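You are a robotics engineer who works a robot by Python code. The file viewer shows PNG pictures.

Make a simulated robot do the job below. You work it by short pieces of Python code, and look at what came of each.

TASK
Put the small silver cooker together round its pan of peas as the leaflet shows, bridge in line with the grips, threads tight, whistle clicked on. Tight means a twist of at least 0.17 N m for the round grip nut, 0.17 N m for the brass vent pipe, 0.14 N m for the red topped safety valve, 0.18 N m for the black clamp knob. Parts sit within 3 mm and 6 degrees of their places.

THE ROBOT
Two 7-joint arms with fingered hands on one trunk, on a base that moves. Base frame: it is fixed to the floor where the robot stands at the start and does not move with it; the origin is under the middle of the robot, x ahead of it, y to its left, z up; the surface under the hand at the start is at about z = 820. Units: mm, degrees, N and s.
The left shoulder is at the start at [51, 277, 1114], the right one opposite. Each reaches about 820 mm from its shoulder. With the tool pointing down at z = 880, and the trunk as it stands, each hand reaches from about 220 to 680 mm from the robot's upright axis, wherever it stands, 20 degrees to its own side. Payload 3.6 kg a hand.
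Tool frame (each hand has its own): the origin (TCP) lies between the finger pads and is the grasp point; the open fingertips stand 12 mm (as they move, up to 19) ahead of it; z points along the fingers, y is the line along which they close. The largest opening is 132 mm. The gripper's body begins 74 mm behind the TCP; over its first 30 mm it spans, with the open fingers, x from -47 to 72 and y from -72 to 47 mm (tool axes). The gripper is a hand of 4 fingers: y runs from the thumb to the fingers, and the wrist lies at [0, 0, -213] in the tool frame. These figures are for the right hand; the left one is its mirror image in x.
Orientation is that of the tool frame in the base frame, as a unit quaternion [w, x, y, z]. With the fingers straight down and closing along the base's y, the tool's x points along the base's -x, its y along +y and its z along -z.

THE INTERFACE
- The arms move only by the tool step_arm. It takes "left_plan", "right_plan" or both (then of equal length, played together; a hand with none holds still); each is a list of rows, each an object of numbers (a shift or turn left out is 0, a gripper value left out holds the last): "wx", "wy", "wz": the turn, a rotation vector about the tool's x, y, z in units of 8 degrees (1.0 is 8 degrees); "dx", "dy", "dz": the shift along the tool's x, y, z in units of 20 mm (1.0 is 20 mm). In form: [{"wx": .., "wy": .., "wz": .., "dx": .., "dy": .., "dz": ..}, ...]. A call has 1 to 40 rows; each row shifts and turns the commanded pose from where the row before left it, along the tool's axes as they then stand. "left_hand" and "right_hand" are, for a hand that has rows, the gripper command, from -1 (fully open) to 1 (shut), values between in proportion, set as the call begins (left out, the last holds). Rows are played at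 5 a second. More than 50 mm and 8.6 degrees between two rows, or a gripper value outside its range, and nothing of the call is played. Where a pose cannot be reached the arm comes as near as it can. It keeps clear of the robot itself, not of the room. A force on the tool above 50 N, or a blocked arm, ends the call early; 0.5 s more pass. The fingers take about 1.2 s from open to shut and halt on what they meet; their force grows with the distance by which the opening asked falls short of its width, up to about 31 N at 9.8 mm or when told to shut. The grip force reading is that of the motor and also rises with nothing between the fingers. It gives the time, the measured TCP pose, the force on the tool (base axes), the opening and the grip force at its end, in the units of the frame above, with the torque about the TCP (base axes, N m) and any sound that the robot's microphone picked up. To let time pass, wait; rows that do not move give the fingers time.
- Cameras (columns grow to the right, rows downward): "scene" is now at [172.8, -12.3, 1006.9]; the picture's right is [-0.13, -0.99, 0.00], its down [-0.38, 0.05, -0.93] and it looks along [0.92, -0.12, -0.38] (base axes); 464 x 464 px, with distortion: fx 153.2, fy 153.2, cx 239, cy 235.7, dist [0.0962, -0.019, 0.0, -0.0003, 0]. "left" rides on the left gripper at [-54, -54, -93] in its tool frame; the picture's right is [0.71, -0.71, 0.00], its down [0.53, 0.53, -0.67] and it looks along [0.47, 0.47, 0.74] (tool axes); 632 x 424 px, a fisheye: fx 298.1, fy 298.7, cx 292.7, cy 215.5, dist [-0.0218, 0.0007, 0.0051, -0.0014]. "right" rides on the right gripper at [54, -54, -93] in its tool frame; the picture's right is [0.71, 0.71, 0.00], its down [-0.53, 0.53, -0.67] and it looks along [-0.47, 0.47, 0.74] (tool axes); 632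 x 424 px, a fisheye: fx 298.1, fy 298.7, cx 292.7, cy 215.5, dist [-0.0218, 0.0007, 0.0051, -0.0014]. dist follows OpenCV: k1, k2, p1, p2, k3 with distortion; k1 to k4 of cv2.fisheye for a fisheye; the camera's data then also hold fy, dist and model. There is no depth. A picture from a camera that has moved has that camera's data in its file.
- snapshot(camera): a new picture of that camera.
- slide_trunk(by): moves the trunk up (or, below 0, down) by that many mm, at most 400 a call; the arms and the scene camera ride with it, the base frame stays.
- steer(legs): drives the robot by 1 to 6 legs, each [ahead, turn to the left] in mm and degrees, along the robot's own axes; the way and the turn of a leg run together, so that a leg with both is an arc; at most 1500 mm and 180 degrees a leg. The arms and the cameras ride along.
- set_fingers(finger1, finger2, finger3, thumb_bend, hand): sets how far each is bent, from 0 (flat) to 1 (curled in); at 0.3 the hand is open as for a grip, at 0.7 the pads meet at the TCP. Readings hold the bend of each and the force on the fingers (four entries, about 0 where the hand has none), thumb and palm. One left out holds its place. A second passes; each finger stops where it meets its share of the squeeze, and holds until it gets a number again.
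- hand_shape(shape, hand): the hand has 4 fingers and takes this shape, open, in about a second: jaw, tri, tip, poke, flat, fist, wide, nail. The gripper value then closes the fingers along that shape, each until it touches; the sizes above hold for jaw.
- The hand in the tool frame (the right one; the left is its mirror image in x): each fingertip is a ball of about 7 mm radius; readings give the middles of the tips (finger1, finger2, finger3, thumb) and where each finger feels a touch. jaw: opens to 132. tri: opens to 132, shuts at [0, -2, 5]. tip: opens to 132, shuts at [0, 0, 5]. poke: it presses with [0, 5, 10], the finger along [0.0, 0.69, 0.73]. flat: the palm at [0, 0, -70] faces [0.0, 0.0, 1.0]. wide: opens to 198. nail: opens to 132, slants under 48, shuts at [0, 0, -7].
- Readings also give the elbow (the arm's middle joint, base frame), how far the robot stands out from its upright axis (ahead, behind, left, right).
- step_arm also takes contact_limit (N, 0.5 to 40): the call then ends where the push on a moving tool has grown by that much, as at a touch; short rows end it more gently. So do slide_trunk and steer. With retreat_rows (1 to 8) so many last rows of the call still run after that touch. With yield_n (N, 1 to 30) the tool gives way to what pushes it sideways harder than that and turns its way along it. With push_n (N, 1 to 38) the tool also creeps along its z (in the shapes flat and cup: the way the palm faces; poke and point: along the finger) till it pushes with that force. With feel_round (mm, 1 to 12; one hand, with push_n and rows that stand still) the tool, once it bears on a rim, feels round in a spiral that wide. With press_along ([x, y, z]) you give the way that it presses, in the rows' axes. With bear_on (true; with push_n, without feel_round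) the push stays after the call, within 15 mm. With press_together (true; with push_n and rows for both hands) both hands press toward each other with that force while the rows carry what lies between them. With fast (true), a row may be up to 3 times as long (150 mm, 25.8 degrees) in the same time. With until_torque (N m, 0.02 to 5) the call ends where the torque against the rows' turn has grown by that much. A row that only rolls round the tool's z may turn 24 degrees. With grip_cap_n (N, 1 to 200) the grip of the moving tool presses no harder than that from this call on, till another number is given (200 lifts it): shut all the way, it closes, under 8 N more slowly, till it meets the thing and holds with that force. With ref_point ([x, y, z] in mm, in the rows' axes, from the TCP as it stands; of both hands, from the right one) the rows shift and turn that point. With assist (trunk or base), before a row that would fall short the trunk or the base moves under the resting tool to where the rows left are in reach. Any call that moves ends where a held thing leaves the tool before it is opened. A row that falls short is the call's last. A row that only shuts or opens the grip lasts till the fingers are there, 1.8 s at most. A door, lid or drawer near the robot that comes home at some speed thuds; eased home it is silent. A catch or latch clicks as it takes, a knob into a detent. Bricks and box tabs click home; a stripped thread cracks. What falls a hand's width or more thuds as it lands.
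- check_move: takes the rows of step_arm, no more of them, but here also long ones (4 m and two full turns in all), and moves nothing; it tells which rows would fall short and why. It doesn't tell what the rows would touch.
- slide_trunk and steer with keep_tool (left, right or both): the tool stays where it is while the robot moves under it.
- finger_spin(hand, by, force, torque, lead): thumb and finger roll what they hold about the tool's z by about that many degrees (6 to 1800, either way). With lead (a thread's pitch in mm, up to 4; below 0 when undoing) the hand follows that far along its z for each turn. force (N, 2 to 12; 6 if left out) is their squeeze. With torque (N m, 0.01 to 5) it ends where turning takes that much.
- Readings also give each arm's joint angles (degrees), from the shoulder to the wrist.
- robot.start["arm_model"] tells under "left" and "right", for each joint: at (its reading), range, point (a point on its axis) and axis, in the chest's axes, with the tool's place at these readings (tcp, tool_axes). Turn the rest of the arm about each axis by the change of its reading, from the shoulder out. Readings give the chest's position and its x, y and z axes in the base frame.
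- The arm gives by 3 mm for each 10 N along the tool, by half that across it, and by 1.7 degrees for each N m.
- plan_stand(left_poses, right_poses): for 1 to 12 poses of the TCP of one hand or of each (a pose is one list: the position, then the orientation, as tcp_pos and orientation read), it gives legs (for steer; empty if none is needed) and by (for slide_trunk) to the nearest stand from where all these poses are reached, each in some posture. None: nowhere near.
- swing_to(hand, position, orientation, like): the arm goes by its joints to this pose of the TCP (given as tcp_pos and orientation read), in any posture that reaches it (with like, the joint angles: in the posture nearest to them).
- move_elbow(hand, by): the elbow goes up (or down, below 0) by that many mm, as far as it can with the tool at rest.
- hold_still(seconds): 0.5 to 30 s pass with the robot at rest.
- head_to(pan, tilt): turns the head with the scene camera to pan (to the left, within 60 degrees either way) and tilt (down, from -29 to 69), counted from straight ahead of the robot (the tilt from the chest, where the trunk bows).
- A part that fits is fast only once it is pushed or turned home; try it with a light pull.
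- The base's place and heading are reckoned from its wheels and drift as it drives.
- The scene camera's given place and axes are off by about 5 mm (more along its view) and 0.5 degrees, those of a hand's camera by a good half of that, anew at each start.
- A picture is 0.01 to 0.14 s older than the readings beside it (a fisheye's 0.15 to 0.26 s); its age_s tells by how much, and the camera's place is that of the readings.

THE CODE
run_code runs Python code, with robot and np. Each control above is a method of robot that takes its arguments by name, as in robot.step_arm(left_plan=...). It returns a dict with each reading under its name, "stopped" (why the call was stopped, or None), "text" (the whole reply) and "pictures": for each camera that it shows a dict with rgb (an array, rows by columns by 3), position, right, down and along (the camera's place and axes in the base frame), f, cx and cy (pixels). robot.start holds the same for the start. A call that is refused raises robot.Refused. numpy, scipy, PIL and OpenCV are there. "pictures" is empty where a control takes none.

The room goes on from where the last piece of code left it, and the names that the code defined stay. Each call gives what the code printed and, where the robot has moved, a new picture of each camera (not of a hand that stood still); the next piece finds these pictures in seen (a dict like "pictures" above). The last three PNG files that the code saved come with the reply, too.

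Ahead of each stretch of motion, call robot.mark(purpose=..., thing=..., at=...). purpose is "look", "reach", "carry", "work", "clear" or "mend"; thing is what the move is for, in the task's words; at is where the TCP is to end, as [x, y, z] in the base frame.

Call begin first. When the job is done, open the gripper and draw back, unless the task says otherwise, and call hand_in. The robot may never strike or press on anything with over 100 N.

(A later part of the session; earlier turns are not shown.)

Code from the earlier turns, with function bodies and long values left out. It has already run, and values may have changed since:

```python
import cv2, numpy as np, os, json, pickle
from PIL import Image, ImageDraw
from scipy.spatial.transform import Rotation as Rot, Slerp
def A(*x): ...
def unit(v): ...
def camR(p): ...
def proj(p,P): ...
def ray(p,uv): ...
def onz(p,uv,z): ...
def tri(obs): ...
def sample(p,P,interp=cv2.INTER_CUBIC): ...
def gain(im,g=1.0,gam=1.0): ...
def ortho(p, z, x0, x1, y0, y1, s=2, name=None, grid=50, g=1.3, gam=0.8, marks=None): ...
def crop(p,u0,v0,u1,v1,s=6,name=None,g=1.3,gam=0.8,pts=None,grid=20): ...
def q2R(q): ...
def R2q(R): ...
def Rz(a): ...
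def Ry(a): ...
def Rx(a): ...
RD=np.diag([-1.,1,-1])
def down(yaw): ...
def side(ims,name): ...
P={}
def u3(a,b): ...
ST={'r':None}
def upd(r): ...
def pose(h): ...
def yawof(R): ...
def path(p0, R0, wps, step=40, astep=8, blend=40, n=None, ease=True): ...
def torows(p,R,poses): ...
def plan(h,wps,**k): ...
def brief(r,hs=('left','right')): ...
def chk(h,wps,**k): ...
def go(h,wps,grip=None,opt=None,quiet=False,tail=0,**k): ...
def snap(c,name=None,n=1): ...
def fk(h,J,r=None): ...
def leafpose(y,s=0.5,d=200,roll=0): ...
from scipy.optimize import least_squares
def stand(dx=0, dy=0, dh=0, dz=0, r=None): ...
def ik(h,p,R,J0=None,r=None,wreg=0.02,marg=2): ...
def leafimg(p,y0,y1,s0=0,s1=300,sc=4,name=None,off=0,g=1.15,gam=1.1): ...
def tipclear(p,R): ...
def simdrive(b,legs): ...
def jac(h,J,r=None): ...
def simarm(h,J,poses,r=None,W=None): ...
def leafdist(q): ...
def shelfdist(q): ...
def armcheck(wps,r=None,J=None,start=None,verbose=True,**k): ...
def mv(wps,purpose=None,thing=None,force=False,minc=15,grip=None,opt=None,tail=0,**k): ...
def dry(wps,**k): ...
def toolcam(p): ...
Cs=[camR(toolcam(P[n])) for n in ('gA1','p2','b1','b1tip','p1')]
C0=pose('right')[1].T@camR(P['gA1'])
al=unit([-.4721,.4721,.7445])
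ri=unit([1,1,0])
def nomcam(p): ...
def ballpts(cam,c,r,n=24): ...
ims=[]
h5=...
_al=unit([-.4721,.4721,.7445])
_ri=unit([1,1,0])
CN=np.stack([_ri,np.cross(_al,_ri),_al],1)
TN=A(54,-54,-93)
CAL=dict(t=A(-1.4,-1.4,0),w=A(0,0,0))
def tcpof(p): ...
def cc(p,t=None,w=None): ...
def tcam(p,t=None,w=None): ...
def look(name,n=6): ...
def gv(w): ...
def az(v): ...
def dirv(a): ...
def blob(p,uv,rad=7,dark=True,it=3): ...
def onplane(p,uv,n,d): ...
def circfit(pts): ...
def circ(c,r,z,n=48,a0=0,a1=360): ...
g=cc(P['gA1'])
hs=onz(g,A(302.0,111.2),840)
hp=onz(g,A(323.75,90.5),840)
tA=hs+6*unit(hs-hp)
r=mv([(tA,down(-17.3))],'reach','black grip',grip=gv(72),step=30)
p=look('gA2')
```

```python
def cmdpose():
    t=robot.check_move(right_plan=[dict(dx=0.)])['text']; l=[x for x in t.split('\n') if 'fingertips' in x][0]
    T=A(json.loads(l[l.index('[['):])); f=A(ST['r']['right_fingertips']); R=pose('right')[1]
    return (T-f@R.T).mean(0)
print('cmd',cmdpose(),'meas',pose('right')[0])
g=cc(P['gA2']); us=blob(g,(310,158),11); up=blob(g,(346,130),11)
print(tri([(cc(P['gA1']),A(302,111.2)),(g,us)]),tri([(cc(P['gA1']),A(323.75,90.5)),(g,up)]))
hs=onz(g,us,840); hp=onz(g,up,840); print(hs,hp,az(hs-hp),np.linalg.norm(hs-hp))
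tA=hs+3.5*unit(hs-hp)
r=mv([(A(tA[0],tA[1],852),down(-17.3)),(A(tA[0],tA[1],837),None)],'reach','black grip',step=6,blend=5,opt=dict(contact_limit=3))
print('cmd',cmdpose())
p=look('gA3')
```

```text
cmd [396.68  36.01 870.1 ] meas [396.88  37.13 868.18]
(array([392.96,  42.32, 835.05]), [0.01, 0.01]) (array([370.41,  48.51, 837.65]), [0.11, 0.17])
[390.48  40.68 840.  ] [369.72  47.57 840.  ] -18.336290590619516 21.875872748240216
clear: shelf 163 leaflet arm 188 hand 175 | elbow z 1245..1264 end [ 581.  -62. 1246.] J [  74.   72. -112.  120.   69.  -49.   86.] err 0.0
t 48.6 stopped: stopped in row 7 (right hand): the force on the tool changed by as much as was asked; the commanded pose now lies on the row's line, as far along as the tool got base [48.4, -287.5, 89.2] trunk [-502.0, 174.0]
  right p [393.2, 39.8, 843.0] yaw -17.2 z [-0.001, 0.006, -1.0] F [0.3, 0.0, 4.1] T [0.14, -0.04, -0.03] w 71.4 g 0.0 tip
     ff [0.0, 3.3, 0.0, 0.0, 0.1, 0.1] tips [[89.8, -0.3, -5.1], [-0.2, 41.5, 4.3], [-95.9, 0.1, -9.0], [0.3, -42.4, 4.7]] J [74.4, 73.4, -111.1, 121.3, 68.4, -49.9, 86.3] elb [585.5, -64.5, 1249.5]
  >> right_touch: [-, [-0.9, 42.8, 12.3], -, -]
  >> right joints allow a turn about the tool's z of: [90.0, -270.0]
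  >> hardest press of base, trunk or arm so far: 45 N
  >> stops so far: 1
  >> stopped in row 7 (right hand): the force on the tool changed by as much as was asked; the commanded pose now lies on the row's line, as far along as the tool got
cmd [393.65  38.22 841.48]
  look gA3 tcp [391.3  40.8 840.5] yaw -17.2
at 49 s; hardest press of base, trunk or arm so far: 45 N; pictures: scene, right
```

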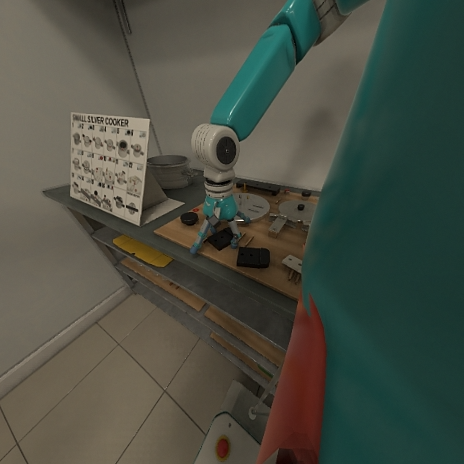

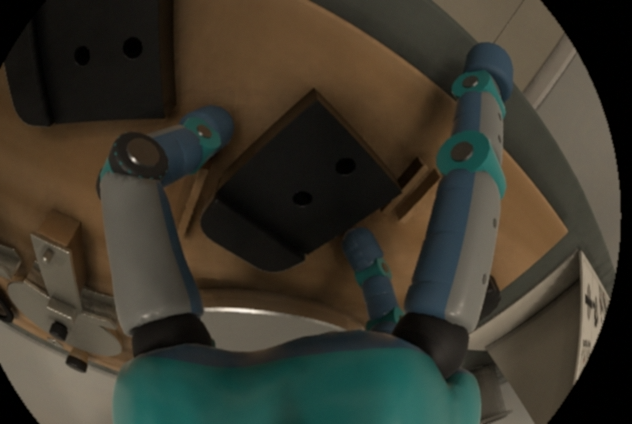

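```python
for i in range(6):
    r=upd(robot.hold_still(seconds=0.5)); p=snap('right',None,2); tp,R=tcpof(p)
    print(r['time_s'],r['right_tcp_pos'],tp.round(1),'yaw %.2f'%yawof(R),R[:2,2].round(4)*57.3,r['right_force'],r['right_finger forces'],blob(p,(302,198),14),blob(p,(345,166),14),r['chest position'],r['robot x, y, heading'],r['right_joint angles'])
```

```text
49.1 [393.1, 39.7, 843.2] [391.3  40.7 840.6] yaw -17.24 [-0.08  0.62] [0.7, -0.6, 4.2] [0.0, 3.9, 0.1, 0.0, 0.0, 0.1] [302.41 197.89] [345.06 165.64] [51.2, -284.5, 1223.9] [48.4, -287.5, 89.2] [74.4, 73.4, -111.1, 121.4, 68.3, -49.9, 86.5]
49.7 [393.0, 39.5, 842.9] [391.2  40.5 840.3] yaw -17.22 [-0.11  0.56] [0.5, -1.2, 2.6] [0.0, 3.0, 0.1, 0.0, 0.0, 0.1] [302.68 198.26] [345.33 166.01] [51.2, -284.4, 1223.9] [48.4, -287.5, 89.2] [74.3, 73.4, -111.2, 121.4, 68.4, -49.9, 86.4]
50.2 [392.9, 39.4, 843.2] [391.1  40.3 840.5] yaw -17.22 [-0.1   0.58] [0.4, -1.7, 3.5] [0.0, 3.9, 0.0, 0.0, 0.0, 0.1] [302.75 198.45] [345.49 166.38] [51.2, -284.6, 1223.9] [48.4, -287.5, 89.2] [74.3, 73.4, -111.1, 121.4, 68.3, -49.9, 86.4]
50.7 [392.9, 39.4, 843.2] [391.1  40.5 840.6] yaw -17.23 [-0.1  0.6] [0.4, -2.2, 4.5] [0.1, 3.8, 0.0, 0.2, 0.0, 0.0] [302.95 198.37] [345.65 166.26] [51.2, -284.5, 1223.9] [48.4, -287.5, 89.2] [74.4, 73.4, -111.1, 121.4, 68.3, -49.9, 86.5]
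51.2 [392.9, 39.4, 843.2] [391.1  40.5 840.6] yaw -17.22 [-0.1  0.6] [0.9, -1.1, 3.6] [0.1, 3.8, 0.0, 0.1, 0.0, 0.1] [302.96 198.45] [345.54 166.22] [51.2, -284.5, 1223.9] [48.4, -287.5, 89.2] [74.4, 73.4, -111.1, 121.4, 68.3, -49.9, 86.5]
51.7 [392.7, 39.6, 843.0] [390.8  40.6 840.4] yaw -17.17 [-0.14  0.56] [-0.7, -0.9, 2.7] [0.0, 3.0, 0.0, 0.0, 0.0, 0.0] [302.87 198.37] [345.56 166.2 ] [51.2, -284.4, 1223.8] [48.4, -287.5, 89.2] [74.3, 73.4, -111.1, 121.4, 68.3, -49.8, 86.4]
at 52 s; hardest press of base, trunk or arm so far: 45 N; pictures: scene
```

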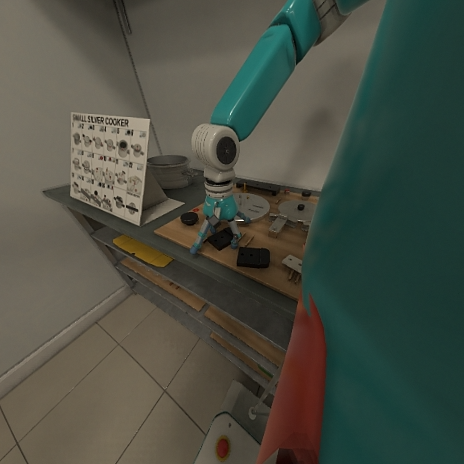

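```python
P['gA3']=snap('right',None,4)
def rc(p,t=None,w=None):
    s=p['st']; tp=A(s['right_tcp_pos']); R=q2R(s['right_orientation']); q=dict(p)
    t=CAL['t'] if t is None else t; w=CAL['w'] if w is None else w
    q['position']=tp+R@(TN+t); C=R@Rot.from_rotvec(np.radians(w)).as_matrix()@CN; q['right'],q['down'],q['along']=C.T; return q
obs={'gA1':[(302,111.2),(323.75,90.5)],'gA2':[blob(P['gA2'],(310,158),11),blob(P['gA2'],(346,130),11)],'gA3':[blob(P['gA3'],(302,198),14),blob(P['gA3'],(345,166),14)],'b1':[(542.45,59.47),(552.14,56.65)]}
for f in (cc,rc):
    print(f.__name__)
    for z in (838,840,842):
        for n in obs:
            X=onz(f(P[n]),A(obs[n]),z); print('  ',z,n,X[0][:2],X[1][:2],'%.2f'%np.linalg.norm(X[0]-X[1]),'%.1f'%az(X[0]-X[1]))
for n in ('p1','p2','b1','b1tip','gA1','gA2','gA3'):
    s=P[n]['st']; tp,R=tcpof(P[n]); pf,Rf,_=fk('right',s['right_joint angles'],s); R2=q2R(s['right_orientation'])
    print(n,'cam-read',tp-A(s['right_tcp_pos']),np.degrees(Rot.from_matrix(R@R2.T).as_rotvec()),'fk-read',pf-A(s['right_tcp_pos']),np.degrees(Rot.from_matrix(Rf@R2.T).as_rotvec()))
```

```text
cc
   838 gA1 [391.93  41.72] [370.26  48.47] 22.70 -17.3
   838 gA2 [391.48  41.35] [370.37  48.34] 22.24 -18.3
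   838 gA3 [389.62  42.42] [368.22  49.26] 22.46 -17.7
   838 b1 [388.71  39.98] [367.58  46.35] 22.07 -16.8
   840 gA1 [391.23  41.32] [369.77  48.  ] 22.48 -17.3
   840 gA2 [390.48  40.68] [369.72  47.57] 21.88 -18.3
   840 gA3 [388.25  41.57] [367.3   48.27] 21.99 -17.7
   840 b1 [390.13  38.48] [369.13  44.81] 21.94 -16.8
   842 gA1 [390.53  40.91] [369.28  47.53] 22.26 -17.3
   842 gA2 [389.48  40.02] [369.06  46.79] 21.51 -18.3
   842 gA3 [386.88  40.73] [366.38  47.28] 21.52 -17.7
   842 b1 [391.55  36.98] [370.67  43.28] 21.81 -16.8
rc
   838 gA1 [392.13  41.83] [370.45  48.63] 22.72 -17.4
   838 gA2 [391.27  41.27] [370.3   48.29] 22.11 -18.5
   838 gA3 [393.27  42.53] [371.28  49.54] 23.08 -17.7
   838 b1 [386.57  40.55] [365.3   46.92] 22.20 -16.7
   840 gA1 [391.43  41.42] [369.96  48.16] 22.50 -17.4
   840 gA2 [390.27  40.6 ] [369.64  47.51] 21.75 -18.5
   840 gA3 [391.91  41.7 ] [370.37  48.56] 22.61 -17.7
   840 b1 [387.99  39.06] [366.85  45.39] 22.07 -16.7
   842 gA1 [390.73  41.02] [369.47  47.69] 22.28 -17.4
   842 gA2 [389.27  39.94] [368.98  46.73] 21.39 -18.5
   842 gA3 [390.54  40.86] [369.45  47.58] 22.14 -17.7
   842 b1 [389.42  37.57] [368.4   43.86] 21.94 -16.7
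p1 cam-read [-1.45  1.63 -0.93] [ 0.05 -0.08  0.06] fk-read [-0.48 -0.42  1.62] [ 0.01 -0.07  0.09]
p2 cam-read [-1.98 -0.88 -2.22] [ 0.03 -0.06 -0.02] fk-read [-1.86 -3.45  0.94] [-0.01  0.07  0.03]
b1 cam-read [ 0.11 -0.48 -1.82] [ 0.13 -0.07 -0.14] fk-read [ 0.02 -0.32  1.28] [ 0.11  0.02 -0.07]
b1tip cam-read [-1.12  0.34 -0.88] [ 0.12 -0.02  0.02] fk-read [-0.5  -0.15  2.95] [ 0.12  0.06 -0.13]
gA1 cam-read [-0.17  0.12 -0.23] [-0.09 -0.04  0.11] fk-read [ 0.5  -1.13  0.74] [-0.12  0.09 -0.05]
gA2 cam-read [-0.12 -0.07  0.68] [-0.11 -0.01  0.15] fk-read [-0.53 -0.86  1.78] [-0.1   0.02  0.15]
gA3 cam-read [-1.88  0.96 -2.6 ] [ 0.19 -0.04 -0.04] fk-read [-0.26 -0.41  0.63] [0.15 0.05 0.  ]
at 52 s; hardest press of base, trunk or arm so far: 45 N; pictures: none, as the robot has not moved
```

```python
h6=r'''
def bestpose(p):
    s=p['st']; tp,R=tcpof(p); R2=q2R(s['right_orientation']); pf,Rf,_=fk('right',s['right_joint angles'],s)
    Rm=Rot.from_matrix(np.array([R,R2,Rf])).mean().as_matrix()
    return (tp+A(s['right_tcp_pos'])+pf-A(-.3,-.7,1.3))/3,Rm
def cc(p,t=None,w=None):
    raw=p.get('raw',p); tp,R=bestpose(raw); q=dict(p); q['raw']=raw
    t=CAL['t'] if t is None else t; w=CAL['w'] if w is None else w
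    q['position']=tp+R@(TN+t); C=R@Rot.from_rotvec(np.radians(w)).as_matrix()@CN; q['right'],q['down'],q['along']=C.T; q['tp']=tp; q['tR']=R; return q
def look(name,n=6):
    p=cc(snap('right',name,n)); print('  look',name,'tcp',p['tp'].round(1),'yaw %.1f'%yawof(p['tR']),'tilt',(p['tR'][:2,2]*57.3).round(1)); ST['best']=(ST['r']['time_s'],p['tp'],p['tR'])
    return p
def pose(h):
    r=ST['r']
    if h=='right' and ST.get('best') and ST['best'][0]==r['time_s']: return ST['best'][1].copy(),ST['best'][2].copy()
    return A(r[h+'_tcp_pos']), q2R(r[h+'_orientation'])
def arm(rows,grip=None,quiet=False,**k):
    if grip is not None: k['right_hand']=grip
    r=upd(robot.step_arm(right_plan=rows,**k))
    if not quiet: brief(r,'right')
    return r
def row(dx=0,dy=0,dz=0,wx=0,wy=0,wz=0): return dict(dx=dx/20,dy=dy/20,dz=dz/20,wx=wx/8,wy=wy/8,wz=wz/8)
def mk(purpose,thing,at=None): robot.mark(purpose=purpose,thing=thing,at=[float(x) for x in (pose('right')[0] if at is None else at)])
def toolortho(p,z,x0,x1,y0,y1,s=8,name=None,g=2.0,gam=0.8,grid=10,marks=None):
    # view in the tool frame seen from the palm: up is -x, left is +y
    cam=tcam(p); cam['position']=RD@cam['position']; cam['right'],cam['down'],cam['along']=(RD@camR(tcam(p))).T
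    return ortho(cam,-z,x0,x1,y0,y1,s,name,grid,g,gam,marks)
def brief(r,hs=('left','right')):
    if isinstance(hs,str): hs=(hs,)
    print('t',r['time_s'],'base',r['robot x, y, heading'],'trunk',r['trunk travel left (down, up)'][0])
    for h in hs:
        R=q2R(r[h+'_orientation'])
        print(' ',h,'p',r[h+'_tcp_pos'],'yaw %.1f'%yawof(R),'tilt',(R[:2,2]*57.3).round(1),'F',r[h+'_force'],'T',r[h+'_torque'],'w',r[h+'_width'],'g',r[h+'_grip_force'],r[h+'_shape'])
        print('     ff',r[h+'_finger forces'],'tips',r[h+'_fingertips'],'J',np.round(r[h+'_joint angles']).astype(int),'elb z',r[h+'_elbow'][2])
    known=('time_s','left_tcp','right_tcp','left_ori','right_ori','left_force:','right_force:','left_torque:','right_torque:','left_width','right_width','left_grip_f','right_grip_f','left_shape','right_shape','left_bend','right_bend','left_finger ','right_finger ','left_fingertips','right_fingertips','left_joint','right_joint','left_elbow','right_elbow','trunk travel','robot x','stands out','chest ','head pan','hardest press of base, trunk or arm so far: 45','stops so far','right joints allow','left joints allow')
    for l in r['text'].split('\n'):
        if l.strip() and not l.startswith(known): print('  >>',l)
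'''
open('h6.py','w').write(h6); exec(h6)
mk('reach','black grip')
r=arm([row(dz=-1.2),row()],grip=1.0,grip_cap_n=22)
r=arm([row()]) if r['right_grip_force']<10 else r
p=look('gA4')
mk('carry','black grip',[420,40,900])
r=arm([row(dz=-6),row(dz=-12),row(dz=-20),row(dz=-12)])
p=look('gA5'); toolortho(p,1.5,-55,45,-45,45,9,'a.png')
```

```text
t 52.6 base [48.4, -287.5, 89.2] trunk -502.0
  right p [393.3, 38.7, 843.0] yaw -17.1 tilt [-0.2  0.1] F [0.0, -0.5, -0.2] T [-0.01, 0.02, 0.0] w 54.9 g 0.0 tip
     ff [0.0, 0.0, 0.0, 0.0, 0.2, 0.0] tips [[96.2, -0.1, -9.7], [0.0, 34.4, 4.7], [-95.9, 0.1, -9.0], [0.4, -32.2, 4.9]] J [  74   74 -111  121   69  -50   86] elb z 1249.5
t 54.1 base [48.4, -287.5, 89.2] trunk -502.0
  right p [392.4, 38.0, 843.1] yaw -17.0 tilt [-0.3  0.3] F [0.3, -0.1, -0.7] T [-0.03, 0.0, -0.03] w 50.4 g 22.0 tip
     ff [0.0, 20.5, 0.0, 0.0, 20.6, 0.1] tips [[84.7, 0.5, -0.5], [-0.4, 32.0, 5.0], [-78.4, 0.0, 2.6], [0.0, -28.8, 4.3]] J [  74   74 -111  122   69  -50   86] elb z 1250.7
  >> left_mean force: [0.11, -0.09, -0.08]
  >> right_mean force: [0.28, 0.15, -0.07]
  >> right_touch: [-, [-0.4, 28.9, 5.1], -, [-0.5, -24.7, 3.3]]
  look gA4 tcp [392.7  38.4 842.8] yaw -17.0 tilt [-0.2  0.2]
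t 55.3 base [48.4, -287.5, 89.2] trunk -502.0
  right p [392.5, 36.7, 894.2] yaw -17.1 tilt [-0.2  0. ] F [0.0, 0.0, -0.2] T [0.01, 0.0, -0.02] w 50.4 g 22.2 tip
     ff [0.0, 20.6, 0.0, 0.0, 20.7, 0.1] tips [[80.0, -0.4, 3.2], [-0.4, 32.0, 5.0], [-76.0, 0.1, 4.6], [0.0, -28.8, 4.3]] J [  80   79 -109  127   75  -55   83] elb z 1281.2
  >> right_touch: [-, [-0.2, 29.0, 5.0], -, [-0.7, -25.3, 4.0]]
  look gA5 tcp [392.2  37.3 894.3] yaw -17.1 tilt [-0.2  0.2]
at 55 s; hardest press of base, trunk or arm so far: 45 N; pictures: scene, right, a.png
```

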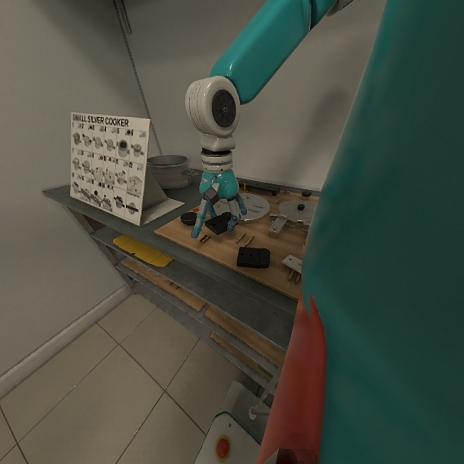

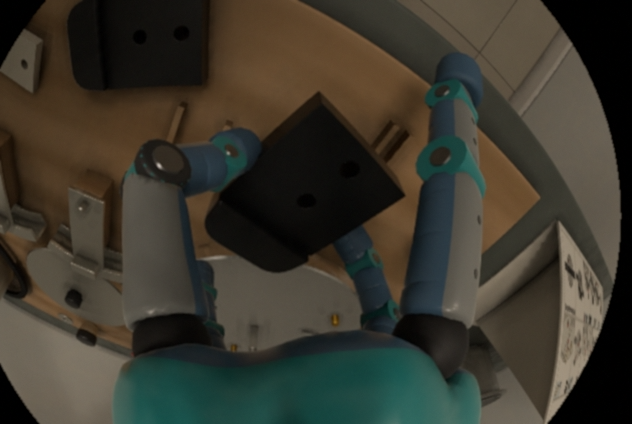

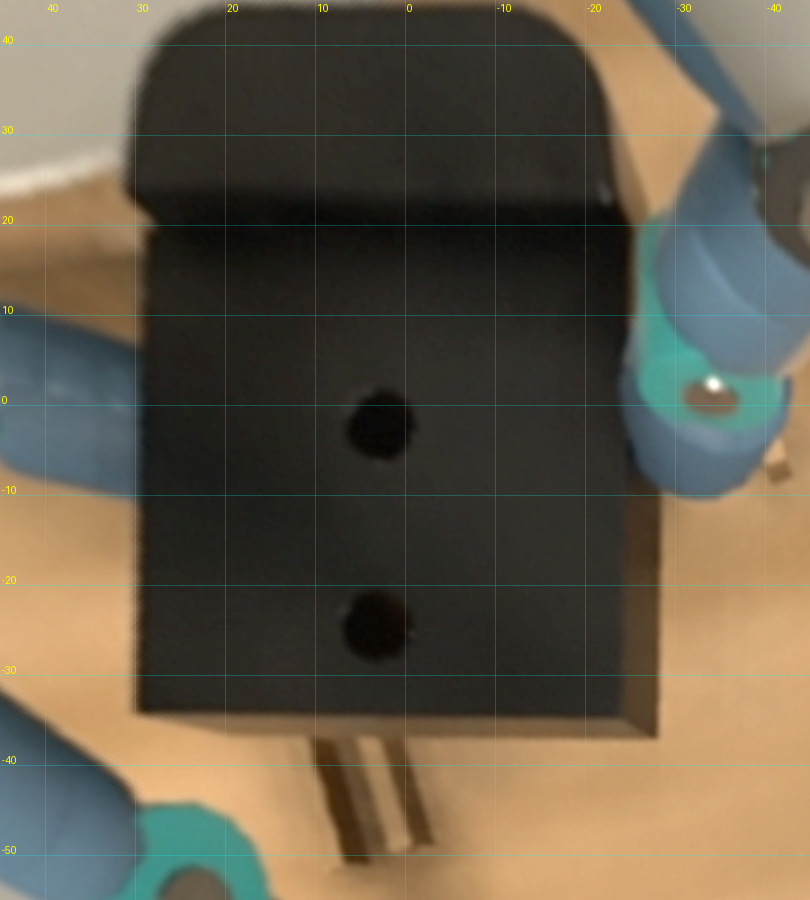

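```python
CAL['t']=A(0,-2.7,-2)
r=mv([(A(420,45,960),down(-10)),(A(560,90,1005),down(45)),(A(648,140,1005),down(88))],'carry','black grip',blend=80)
if r:
    mk('carry','black grip',[660,650,1005])
    r=upd(robot.steer(legs=[[505,0]])); brief(r,'right')
    p=look('fA1'); ortho(p,890,590,740,600,760,6,'a.png',g=2,grid=10)
```

```text
clear: shelf 104 leaflet arm 151 hand 140 | elbow z 1289..1323 end [ 613. -133. 1308.] J [  84.   90. -103.   78.  110.  -70.  -90.] err 0.0
t 58.7 base [48.4, -287.5, 89.2] trunk -502.0
  right p [649.2, 141.2, 1006.6] yaw 88.1 tilt [-0.  -0.3] F [-0.1, 0.4, -0.4] T [-0.02, -0.01, 0.0] w 50.4 g 21.9 tip
     ff [0.0, 20.3, 0.0, 0.1, 20.4, 0.0] tips [[80.0, -0.4, 3.2], [-0.4, 32.0, 5.0], [-76.0, 0.1, 4.6], [0.0, -28.8, 4.3]] J [  84   90 -104   78  111  -70  -90] elb z 1307.7
  >> right_touch: [-, [-0.6, 29.3, 5.0], -, [0.3, -25.3, 4.5]]
t 61.9 base [58.5, 206.9, 88.7] trunk -500.0
  right p [661.7, 630.6, 1006.0] yaw 87.2 tilt [ 0.1 -0.2] F [-0.2, 1.1, -0.5] T [-0.03, -0.02, 0.0] w 50.4 g 22.0 tip
     ff [0.0, 20.3, 0.1, 0.0, 20.4, 0.0] tips [[80.0, -0.4, 3.2], [-0.4, 32.0, 5.0], [-76.0, 0.1, 4.6], [0.0, -28.8, 4.3]] J [  84   90 -104   78  110  -70  -90] elb z 1307.3
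  >> right_touch: [-, [-0.4, 29.1, 5.7], -, [0.1, -24.5, 4.8]]
  look fA1 tcp [ 662.3  629.7 1006.1] yaw 87.2 tilt [ 0.1 -0.3]
at 62 s; hardest press of base, trunk or arm so far: 45 N; pictures: scene, right, left, a.png
```

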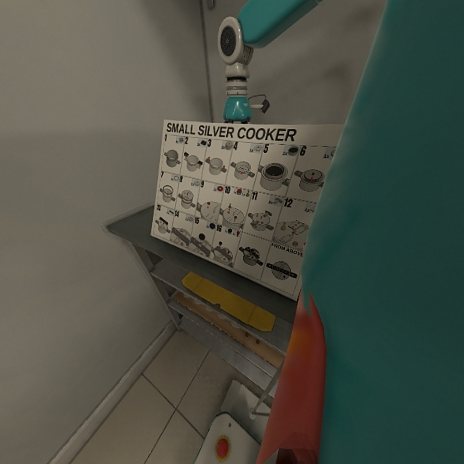

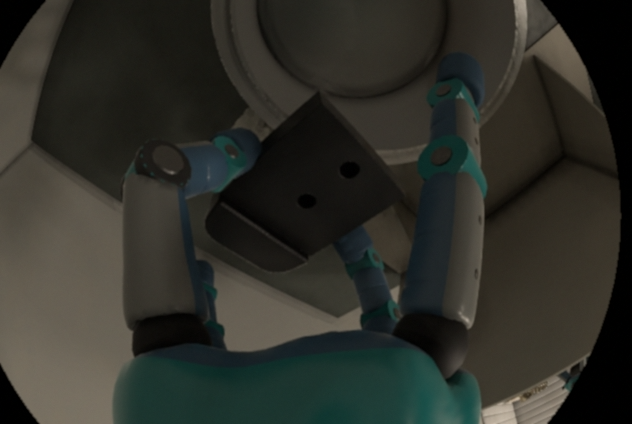

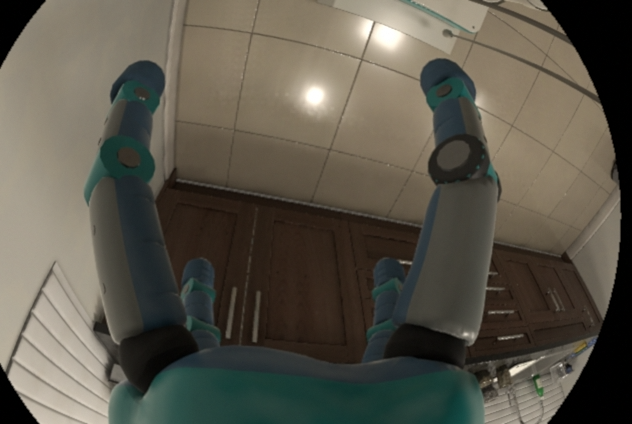

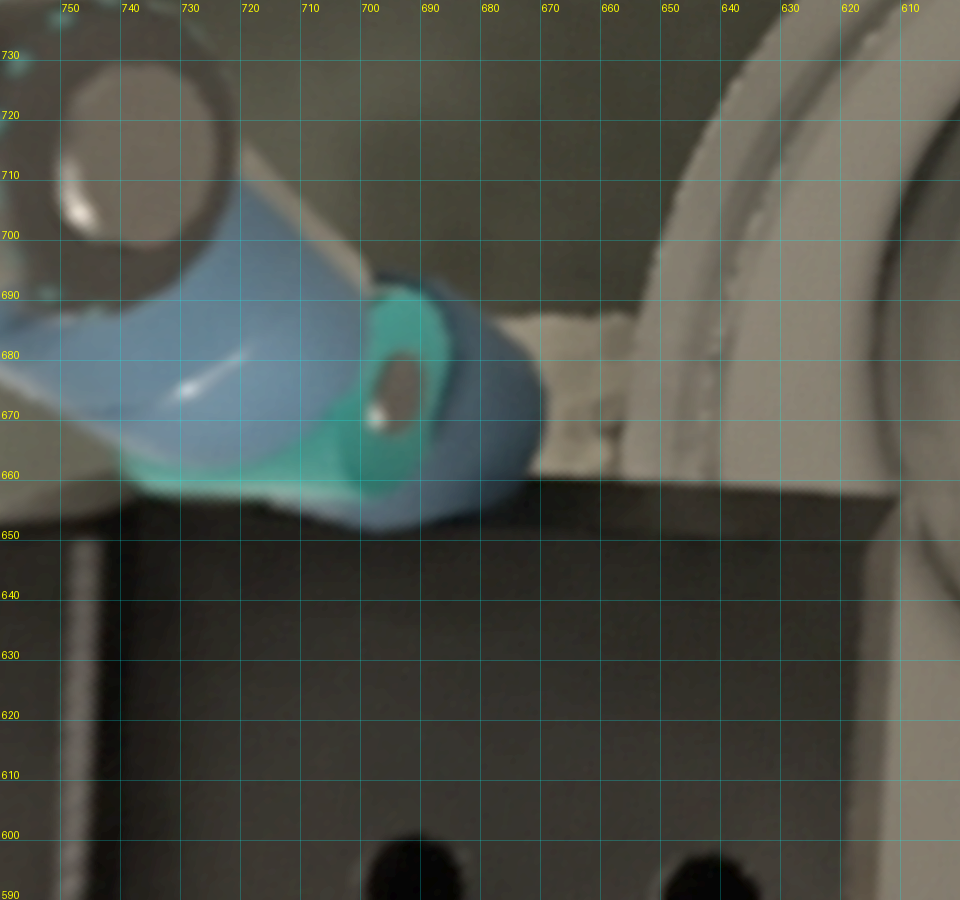

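```python
r=mv([(A(655,690,1003),down(90))],'carry','black grip',step=30)
p=look('fA2'); ortho(p,890,600,740,600,740,7,'a.png',g=2,grid=10)
side([crop(P['p2'],260,20,440,240,5,g=2,grid=10),crop(P['p1'],180,120,260,190,8,g=2,grid=10)],'b.png')
```

```text
clear: shelf 122 leaflet arm 109 hand 100 | elbow z 1289..1305 end [ 596.  416. 1289.] J [  83.   78. -102.   61.  114.  -73.  -97.] err 0.0
t 63.1 base [57.0, 209.8, 89.0] trunk -500.0
  right p [654.7, 687.8, 1004.0] yaw 89.8 tilt [0.  0.2] F [0.4, -0.1, 0.0] T [0.01, 0.0, 0.01] w 50.4 g 21.6 tip
     ff [0.0, 20.3, 0.0, 0.1, 20.4, 0.1] tips [[82.3, 0.1, 1.4], [-0.4, 32.0, 5.0], [-76.0, 0.1, 4.6], [0.0, -28.8, 4.3]] J [  83   78 -100   62  113  -73  -96] elb z 1290.7
  >> right_touch: [-, [-0.2, 27.7, 5.1], -, [0.1, -24.8, 4.1]]
  look fA2 tcp [ 655.   688.2 1004.5] yaw 89.9 tilt [0.  0.1]
at 63 s; hardest press of base, trunk or arm so far: 45 N; pictures: scene, right, a.png, b.png
```

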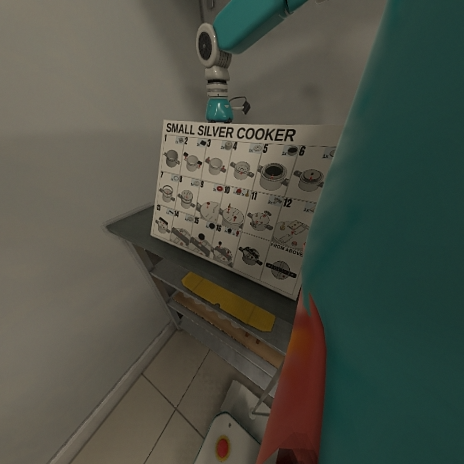

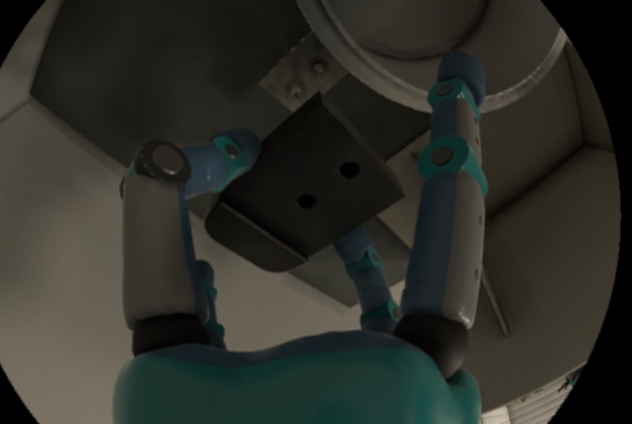

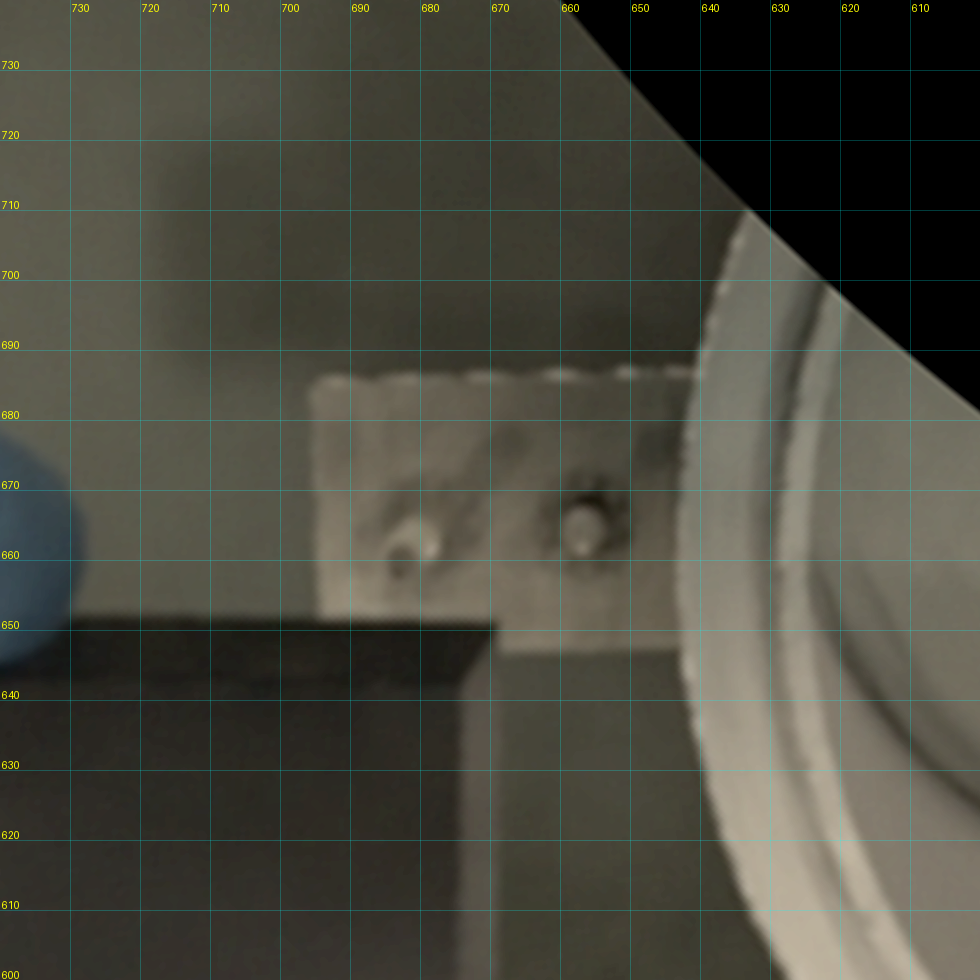

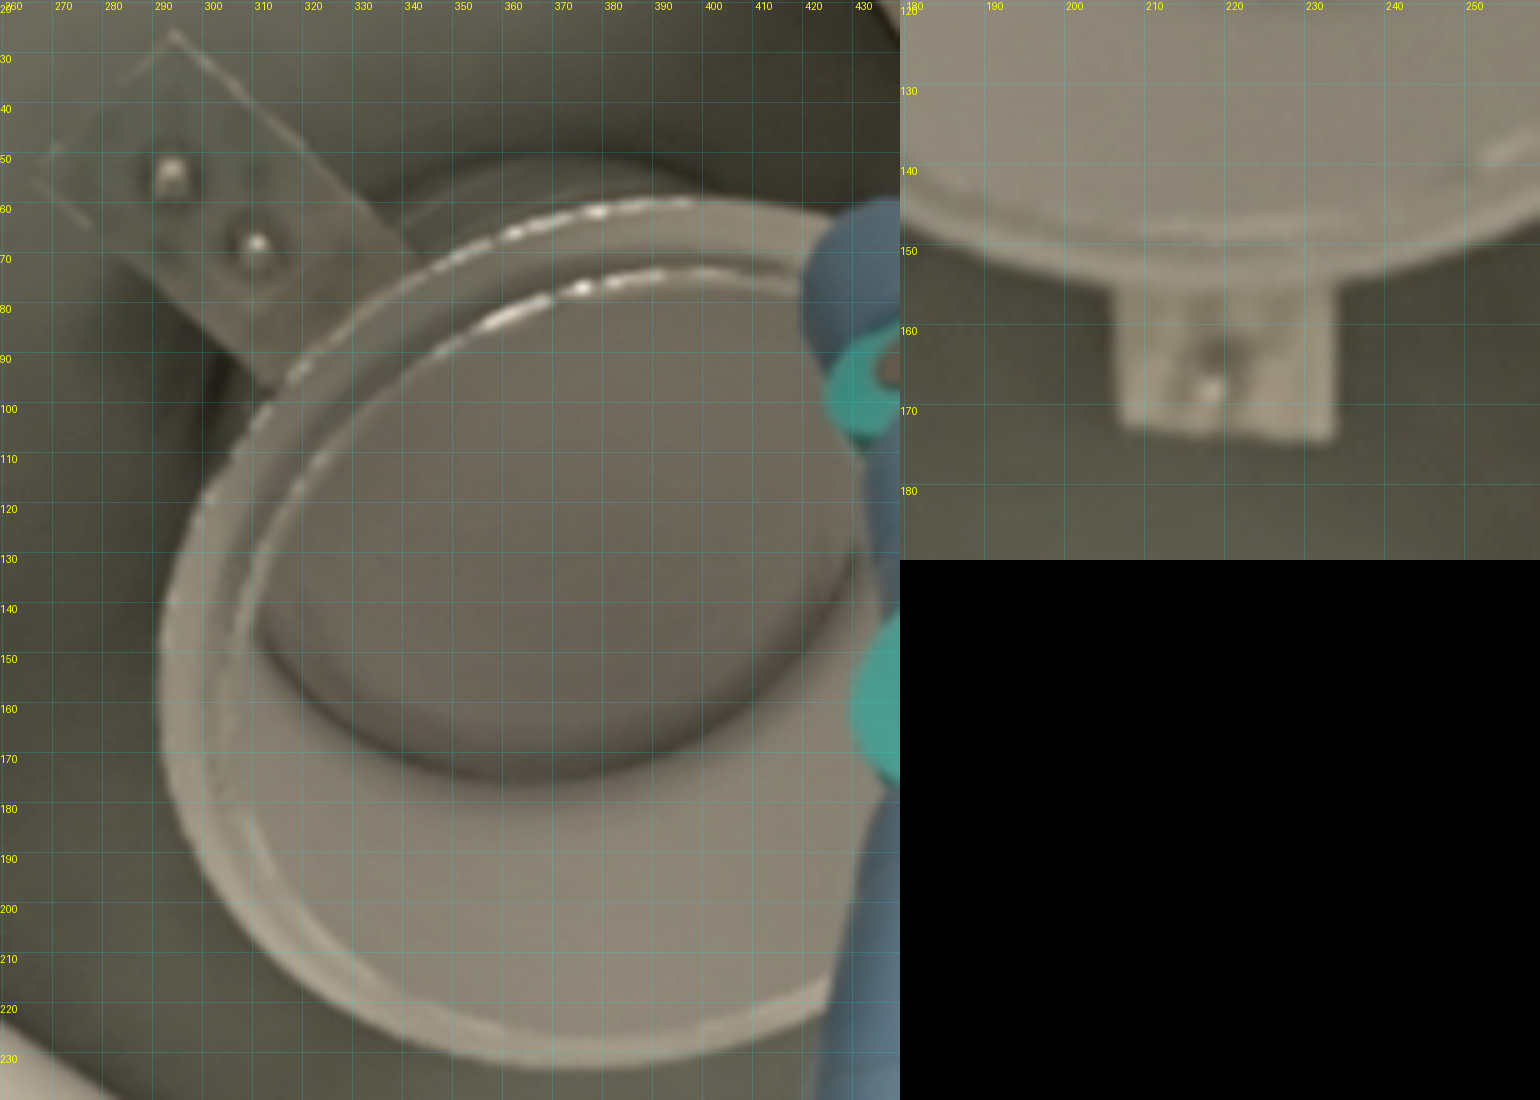

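```python
h7=r'''
from scipy.ndimage import map_coordinates, gaussian_filter, gaussian_filter1d
def handmask(p):
    im=cv2.GaussianBlur(p['rgb'],(0,0),1).astype(float)+1; r,g,b=im[...,0],im[...,1],im[...,2]
    m=((b>r*1.08)&(b-r>3))|(g>r*1.35)
    m=cv2.morphologyEx(m.astype(np.uint8),cv2.MORPH_OPEN,np.ones((3,3),np.uint8))
    m=cv2.dilate(m,np.ones((9,9),np.uint8))>0
    m[335:]=True
    for poly in ([(92,175),(165,175),(215,335),(115,340)],[(430,165),(500,165),(478,340),(395,335)]):
        k=np.zeros(m.shape,np.uint8); cv2.fillPoly(k,[np.array(poly)],1); m|=k>0
    return m
def edges(p,X,N,pol=1,rng=4,mask=True,chan=None,minG=1.5,ridge=False):
    # X points on a model edge, N outward 3D normals; pol=+1: brighter inside
    g=p['rgb'].astype(float); g=g.mean(2) if chan is None else g@A(chan)
    uv=proj(p,X); n=proj(p,X+.3*N)-uv
    t=np.gradient(uv,axis=0); t/=np.linalg.norm(t,axis=1)[:,None]+1e-9; nn=np.stack([t[:,1],-t[:,0]],1); nn*=np.sign((nn*n).sum(1))[:,None]
    s=np.arange(-rng-1,rng+1.01,.25); M=handmask(p) if mask is True else (mask if mask is not False else np.zeros(g.shape,bool)); out=[]; idx=[]
    for i in range(len(X)):
        q=uv[i]+s[:,None]*nn[i]
        if q[:,0].min()<2 or q[:,1].min()<2 or q[:,0].max()>g.shape[1]-3 or q[:,1].max()>g.shape[0]-3: continue
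        if M[q[:,1].round().astype(int),q[:,0].round().astype(int)].any(): continue
        v=np.mean([map_coordinates(g,[q[:,1]+k*t[i,1],q[:,0]+k*t[i,0]],order=1) for k in (-1.5,-.5,.5,1.5)],0)
        d=pol*gaussian_filter1d(v,3,order=2)*-16 if ridge else -pol*gaussian_filter1d(v,2.5,order=1)*4
        if pol==0: d=np.abs(gaussian_filter1d(v,2.5,order=1)*4)
        j=4+np.argmax(d[4:-4])
        if d[j]<minG or j in(4,len(s)-5): continue
        o=.5*(d[j-1]-d[j+1])/(d[j-1]-2*d[j]+d[j+1]-1e-9); out.append(uv[i]+(s[j]+o*.25)*nn[i]); idx.append(i)
    return np.array(out).reshape(-1,2),np.array(idx,int)
def circedges(p,c,r,z,pol=1,rng=4,a0=0,a1=360,n=120,**k):
    X=circ(c,r,z,n,a0,a1); N=X-A(c[0],c[1],z); N/=np.linalg.norm(N,axis=1)[:,None]; return edges(p,X,N,pol,rng,**k)[0]
def fitcirc(p,c,r,z,pol=1,rngs=(8,3),fixr=False,verbose=True,**k):
    c=A(c[0],c[1])
    for rng in rngs:
        uv=circedges(p,c,r,z,pol,rng,**k); X=onz(p,uv,z)
        f=lambda x:np.hypot(X[:,0]-x[0],X[:,1]-x[1])-(r if fixr else x[2])
        s=least_squares(f,[c[0],c[1],r],loss='cauchy',f_scale=.4); c=s.x[:2]; r=r if fixr else s.x[2]; e=f(s.x)
    if verbose: print('  circle',c.round(2),'r %.2f'%r,'z',z,'n',len(e),'inl',(abs(e)<.8).sum(),'med %.2f'%np.median(abs(e)))
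    return c,r,uv[abs(e)<1.0]
def lineedges(p,a,b,nrm,pol=1,rng=4,n=20,**k):
    X=A(a)+np.linspace(0,1,n)[:,None]*(A(b)-A(a)); return edges(p,X,np.tile(A(nrm),(n,1)),pol,rng,**k)[0]
def fitline(p,a,b,nrm,pol=1,rngs=(5,2.5),**k):
    a=A(a); b=A(b); nrm=unit(nrm)
    for rng in rngs:
        uv=lineedges(p,a,b,nrm,pol,rng,**k); X=onz(p,uv,a[2]); t=(X-a)@(b-a)/((b-a)@(b-a)); d=(X-a)@nrm
        s=least_squares(lambda x:x[0]+(x[1]-x[0])*t-d,[np.median(d)]*2,loss='cauchy',f_scale=.2); a=a+s.x[0]*nrm; b=b+s.x[1]*nrm
    return a,b,uv
def showuv(p,uvs,name,s=2,g=2,box=None):
    u0,v0,u1,v1=box or (0,0,632,424); I=crop(p,u0,v0,u1,v1,s,g=g,grid=0); D=ImageDraw.Draw(I)
    for k,uv in enumerate(uvs):
        for q in uv:
            x=(q[0]-u0+.5)*s; y=(q[1]-v0+.5)*s; D.ellipse([x-1,y-1,x+1,y+1],fill=[(255,0,255),(0,255,0),(255,255,0),(0,200,255)][k%4])
    if name: I.save(name)
    return I
'''
open('h7.py','w').write(h7); exec(h7)
V={n:cc(P[n]) for n in ('p1','p2','fA1','fA2')}
E={}
for n,p in V.items():
    c,r_,uv=fitcirc(p,(668,537),104,920,rngs=(12,4,2)); E[n]=uv
    print(n,p['position'])
for z in (915,920,925,930):
    print(z,[circfit(onz(V[n],E[n],z))[0].round(1).tolist() for n in V])
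side([showuv(V[n],[E[n]],None,s=1) for n in ('p1','p2')],'a.png'); side([showuv(V[n],[E[n]],None,s=1) for n in ('fA1','fA2')],'b.png')
crop(V['fA2'],250,20,360,120,10,'c.png',g=2.2,grid=10)
```

```text
circle [672.  535.3] r 105.82 z 920 n 76 inl 76 med 0.14
p1 [ 595.2   439.24 1251.86]
  circle [670.01 537.58] r 106.62 z 920 n 76 inl 74 med 0.15
p2 [ 637.02  355.19 1175.24]
  circle [668.81 538.18] r 106.27 z 920 n 45 inl 44 med 0.08
fA1 [ 716.18  573.46 1101.45]
  circle [668.37 534.67] r 107.36 z 920 n 42 inl 41 med 0.06
fA2 [ 711.53  633.89 1099.4 ]
915 [[673.2, 536.7, 107.4], [670.7, 541.1, 108.7], [667.5, 537.2, 109.2], [667.2, 531.9, 110.4]]
920 [[672.0, 535.3, 105.8], [670.0, 537.6, 106.6], [668.8, 538.2, 106.3], [668.4, 534.7, 107.4]]
925 [[670.8, 533.8, 104.2], [669.4, 534.0, 104.5], [670.1, 539.1, 103.3], [669.6, 537.4, 104.4]]
930 [[669.7, 532.4, 102.6], [668.7, 530.4, 102.4], [671.4, 540.1, 100.4], [670.8, 540.2, 101.4]]
at 63 s; hardest press of base, trunk or arm so far: 45 N; pictures: a.png, b.png, c.png
```

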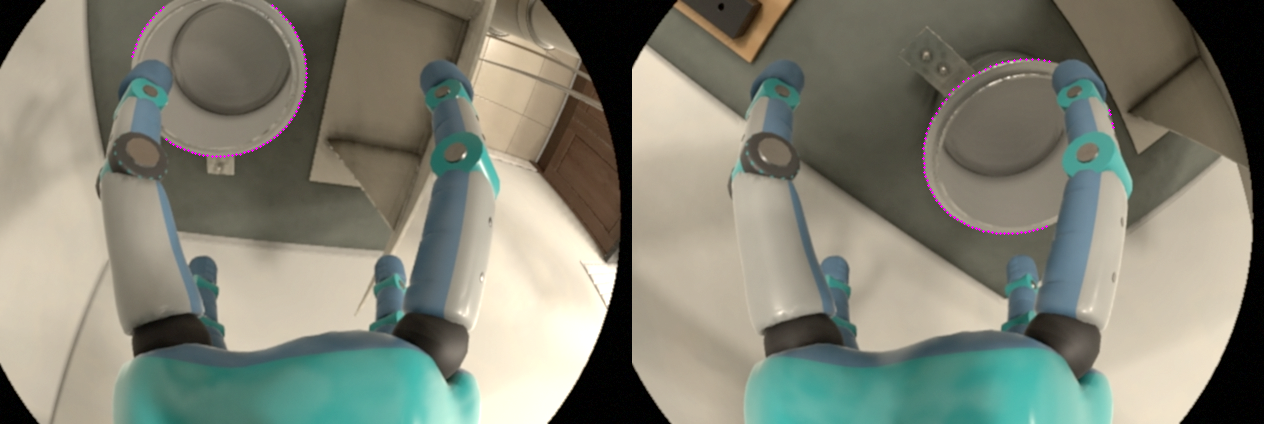

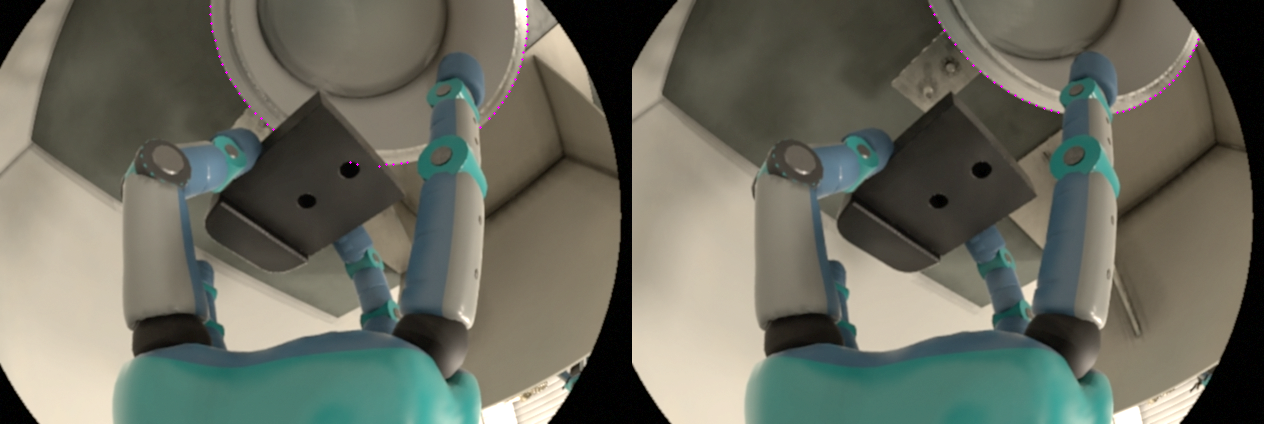

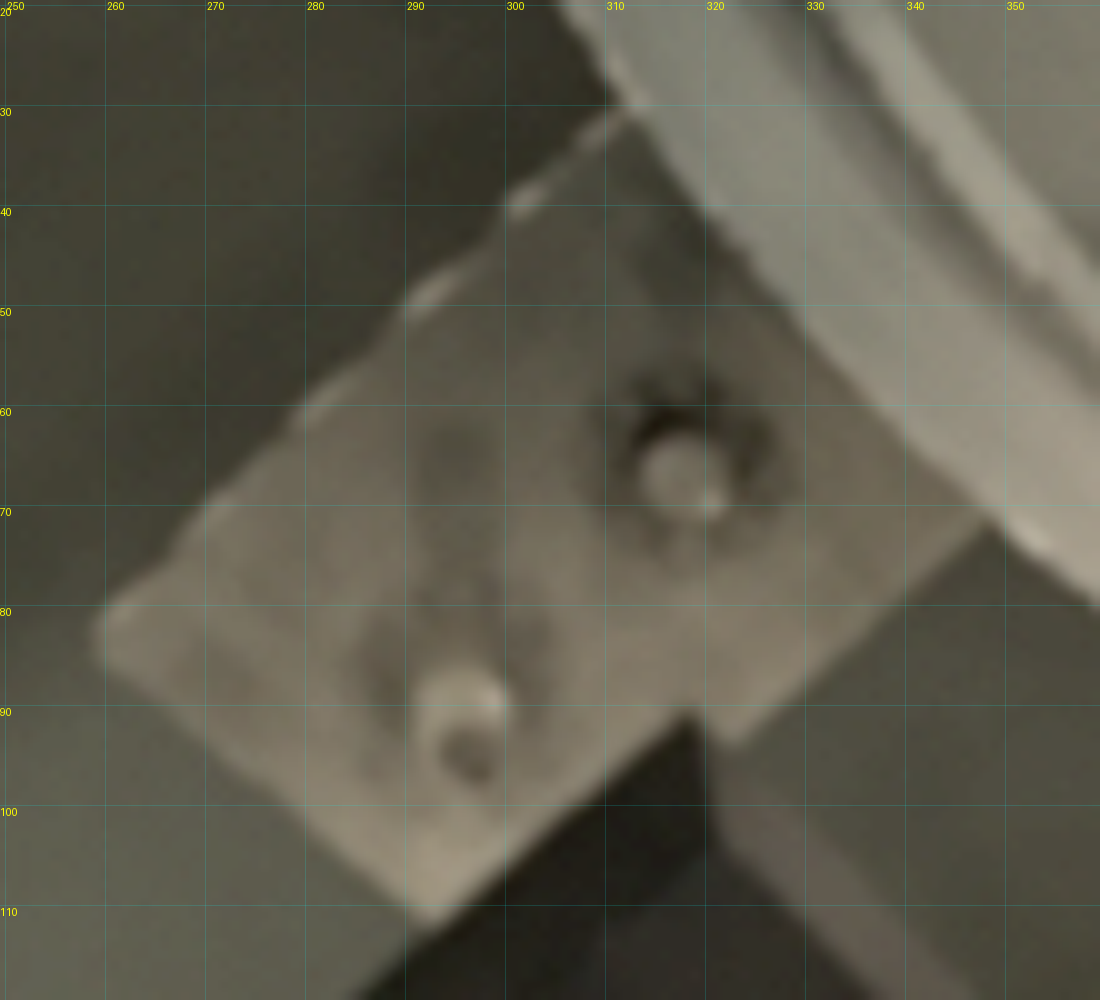

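```python
p=V['fA2']
_,_,u1=fitline(p,(687.3,645,890),(686,692,890),(1,0,0),pol=1,rngs=(3,2)); _,_,u2=fitline(p,(647.3,645,890),(647,667,890),(-1,0,0),pol=1,rngs=(3,2),n=10); _,_,u3_=fitline(p,(684,696,890),(654,694.5,890),(0,1,0),rngs=(3,2))
q=V['p1']
v1=A([(205.9,157),(206.3,163),(206.8,170)]); v2=A([(234,157),(234,164),(234,171)]); v3=A([(209,173.1),(220,173.9),(232,174.6)])
w=V['p2']
for z in (882,886,890,894,898):
    a=onz(p,u1,z); b=onz(p,u2,z); c=onz(p,u3_,z); ka=np.polyfit(a[:,1]-660,a[:,0],1); kb=np.polyfit(b[:,1]-660,b[:,0],1); kc=np.polyfit(c[:,0]-668,c[:,1],1)
    print(z,'fA2 +x',ka,'-x',kb,'w %.1f'%(ka[1]-kb[1]),'mid %.1f'%((ka[1]+kb[1])/2),'end',kc,'Re %.1f'%(kc[1]-537.4),'| p1 w %.1f'%(onz(q,v1,z)[:,0].mean()-onz(q,v2,z)[:,0].mean()),'mid %.1f'%((onz(q,v1,z)[:,0].mean()+onz(q,v2,z)[:,0].mean())/2-670.8),'Re %.1f'%(onz(q,v3,z)[:,1].mean()-533.8),
          '| p2',(onz(w,A([(294.5,25.5),(265.5,55.5)]),z)[:,:2]-A(669.4,534)).round(1).tolist())
for z in (895,900,905,910,915,920):
    print(z,'far stud',onz(p,A(296.3,94.8),z)[:2]-A(669.6,537.4),'far pin',onz(p,A(318,67),z)[:2]-A(669.6,537.4),'| near stud',onz(w,A(294,55.5),z)[:2]-A(669.4,534),'near pin',onz(w,A(311,69),z)[:2]-A(669.4,534),'| p1 stud',onz(q,A(218.5,169.5),z)[:2]-A(670.8,533.8))
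```

```text
882 fA2 +x [ -0.03 686.2 ] -x [ -0.02 644.49] w 41.7 mid 665.3 end [  0.04 697.43] Re 160.0 | p1 w 42.2 mid -2.8 Re 161.3 | p2 [[-15.6, -158.4], [25.5, -156.7]]
886 fA2 +x [ -0.03 686.65] -x [ -0.02 645.71] w 40.9 mid 666.2 end [  0.04 696.22] Re 158.8 | p1 w 41.7 mid -3.6 Re 158.5 | p2 [[-15.8, -158.7], [24.7, -157.0]]
890 fA2 +x [ -0.03 687.1 ] -x [ -0.02 646.94] w 40.2 mid 667.0 end [  0.04 695.02] Re 157.6 | p1 w 41.2 mid -4.4 Re 155.7 | p2 [[-16.0, -159.0], [23.9, -157.3]]
894 fA2 +x [ -0.03 687.55] -x [ -0.02 648.16] w 39.4 mid 667.9 end [  0.04 693.81] Re 156.4 | p1 w 40.8 mid -5.2 Re 153.0 | p2 [[-16.3, -159.3], [23.1, -157.6]]
898 fA2 +x [ -0.03 688.  ] -x [ -0.02 649.38] w 38.6 mid 668.7 end [  0.04 692.61] Re 155.2 | p1 w 40.3 mid -6.0 Re 150.2 | p2 [[-16.5, -159.5], [22.3, -157.9]]
895 far stud [ -8.49 144.02] far pin [ -3.96 118.68] | near stud [   4.73 -138.85] near pin [   2.89 -118.18] | p1 stud [ -3.11 144.95]
900 far stud [ -7.26 142.86] far pin [ -2.84 118.14] | near stud [   4.07 -139.56] near pin [   2.27 -119.26] | p1 stud [ -4.13 141.59]
905 far stud [ -6.03 141.69] far pin [ -1.71 117.6 ] | near stud [   3.4  -140.28] near pin [   1.64 -120.34] | p1 stud [ -5.15 138.24]
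910 far stud [ -4.79 140.53] far pin [ -0.59 117.05] | near stud [   2.74 -140.99] near pin [   1.01 -121.43] | p1 stud [ -6.16 134.88]
915 far stud [ -3.56 139.37] far pin [  0.53 116.51] | near stud [   2.08 -141.7 ] near pin [   0.38 -122.51] | p1 stud [ -7.18 131.53]
920 far stud [ -2.33 138.21] far pin [  1.65 115.97] | near stud [   1.42 -142.42] near pin [  -0.25 -123.59] | p1 stud [ -8.19 128.17]
at 63 s; hardest press of base, trunk or arm so far: 45 N; pictures: none, as the robot has not moved
```

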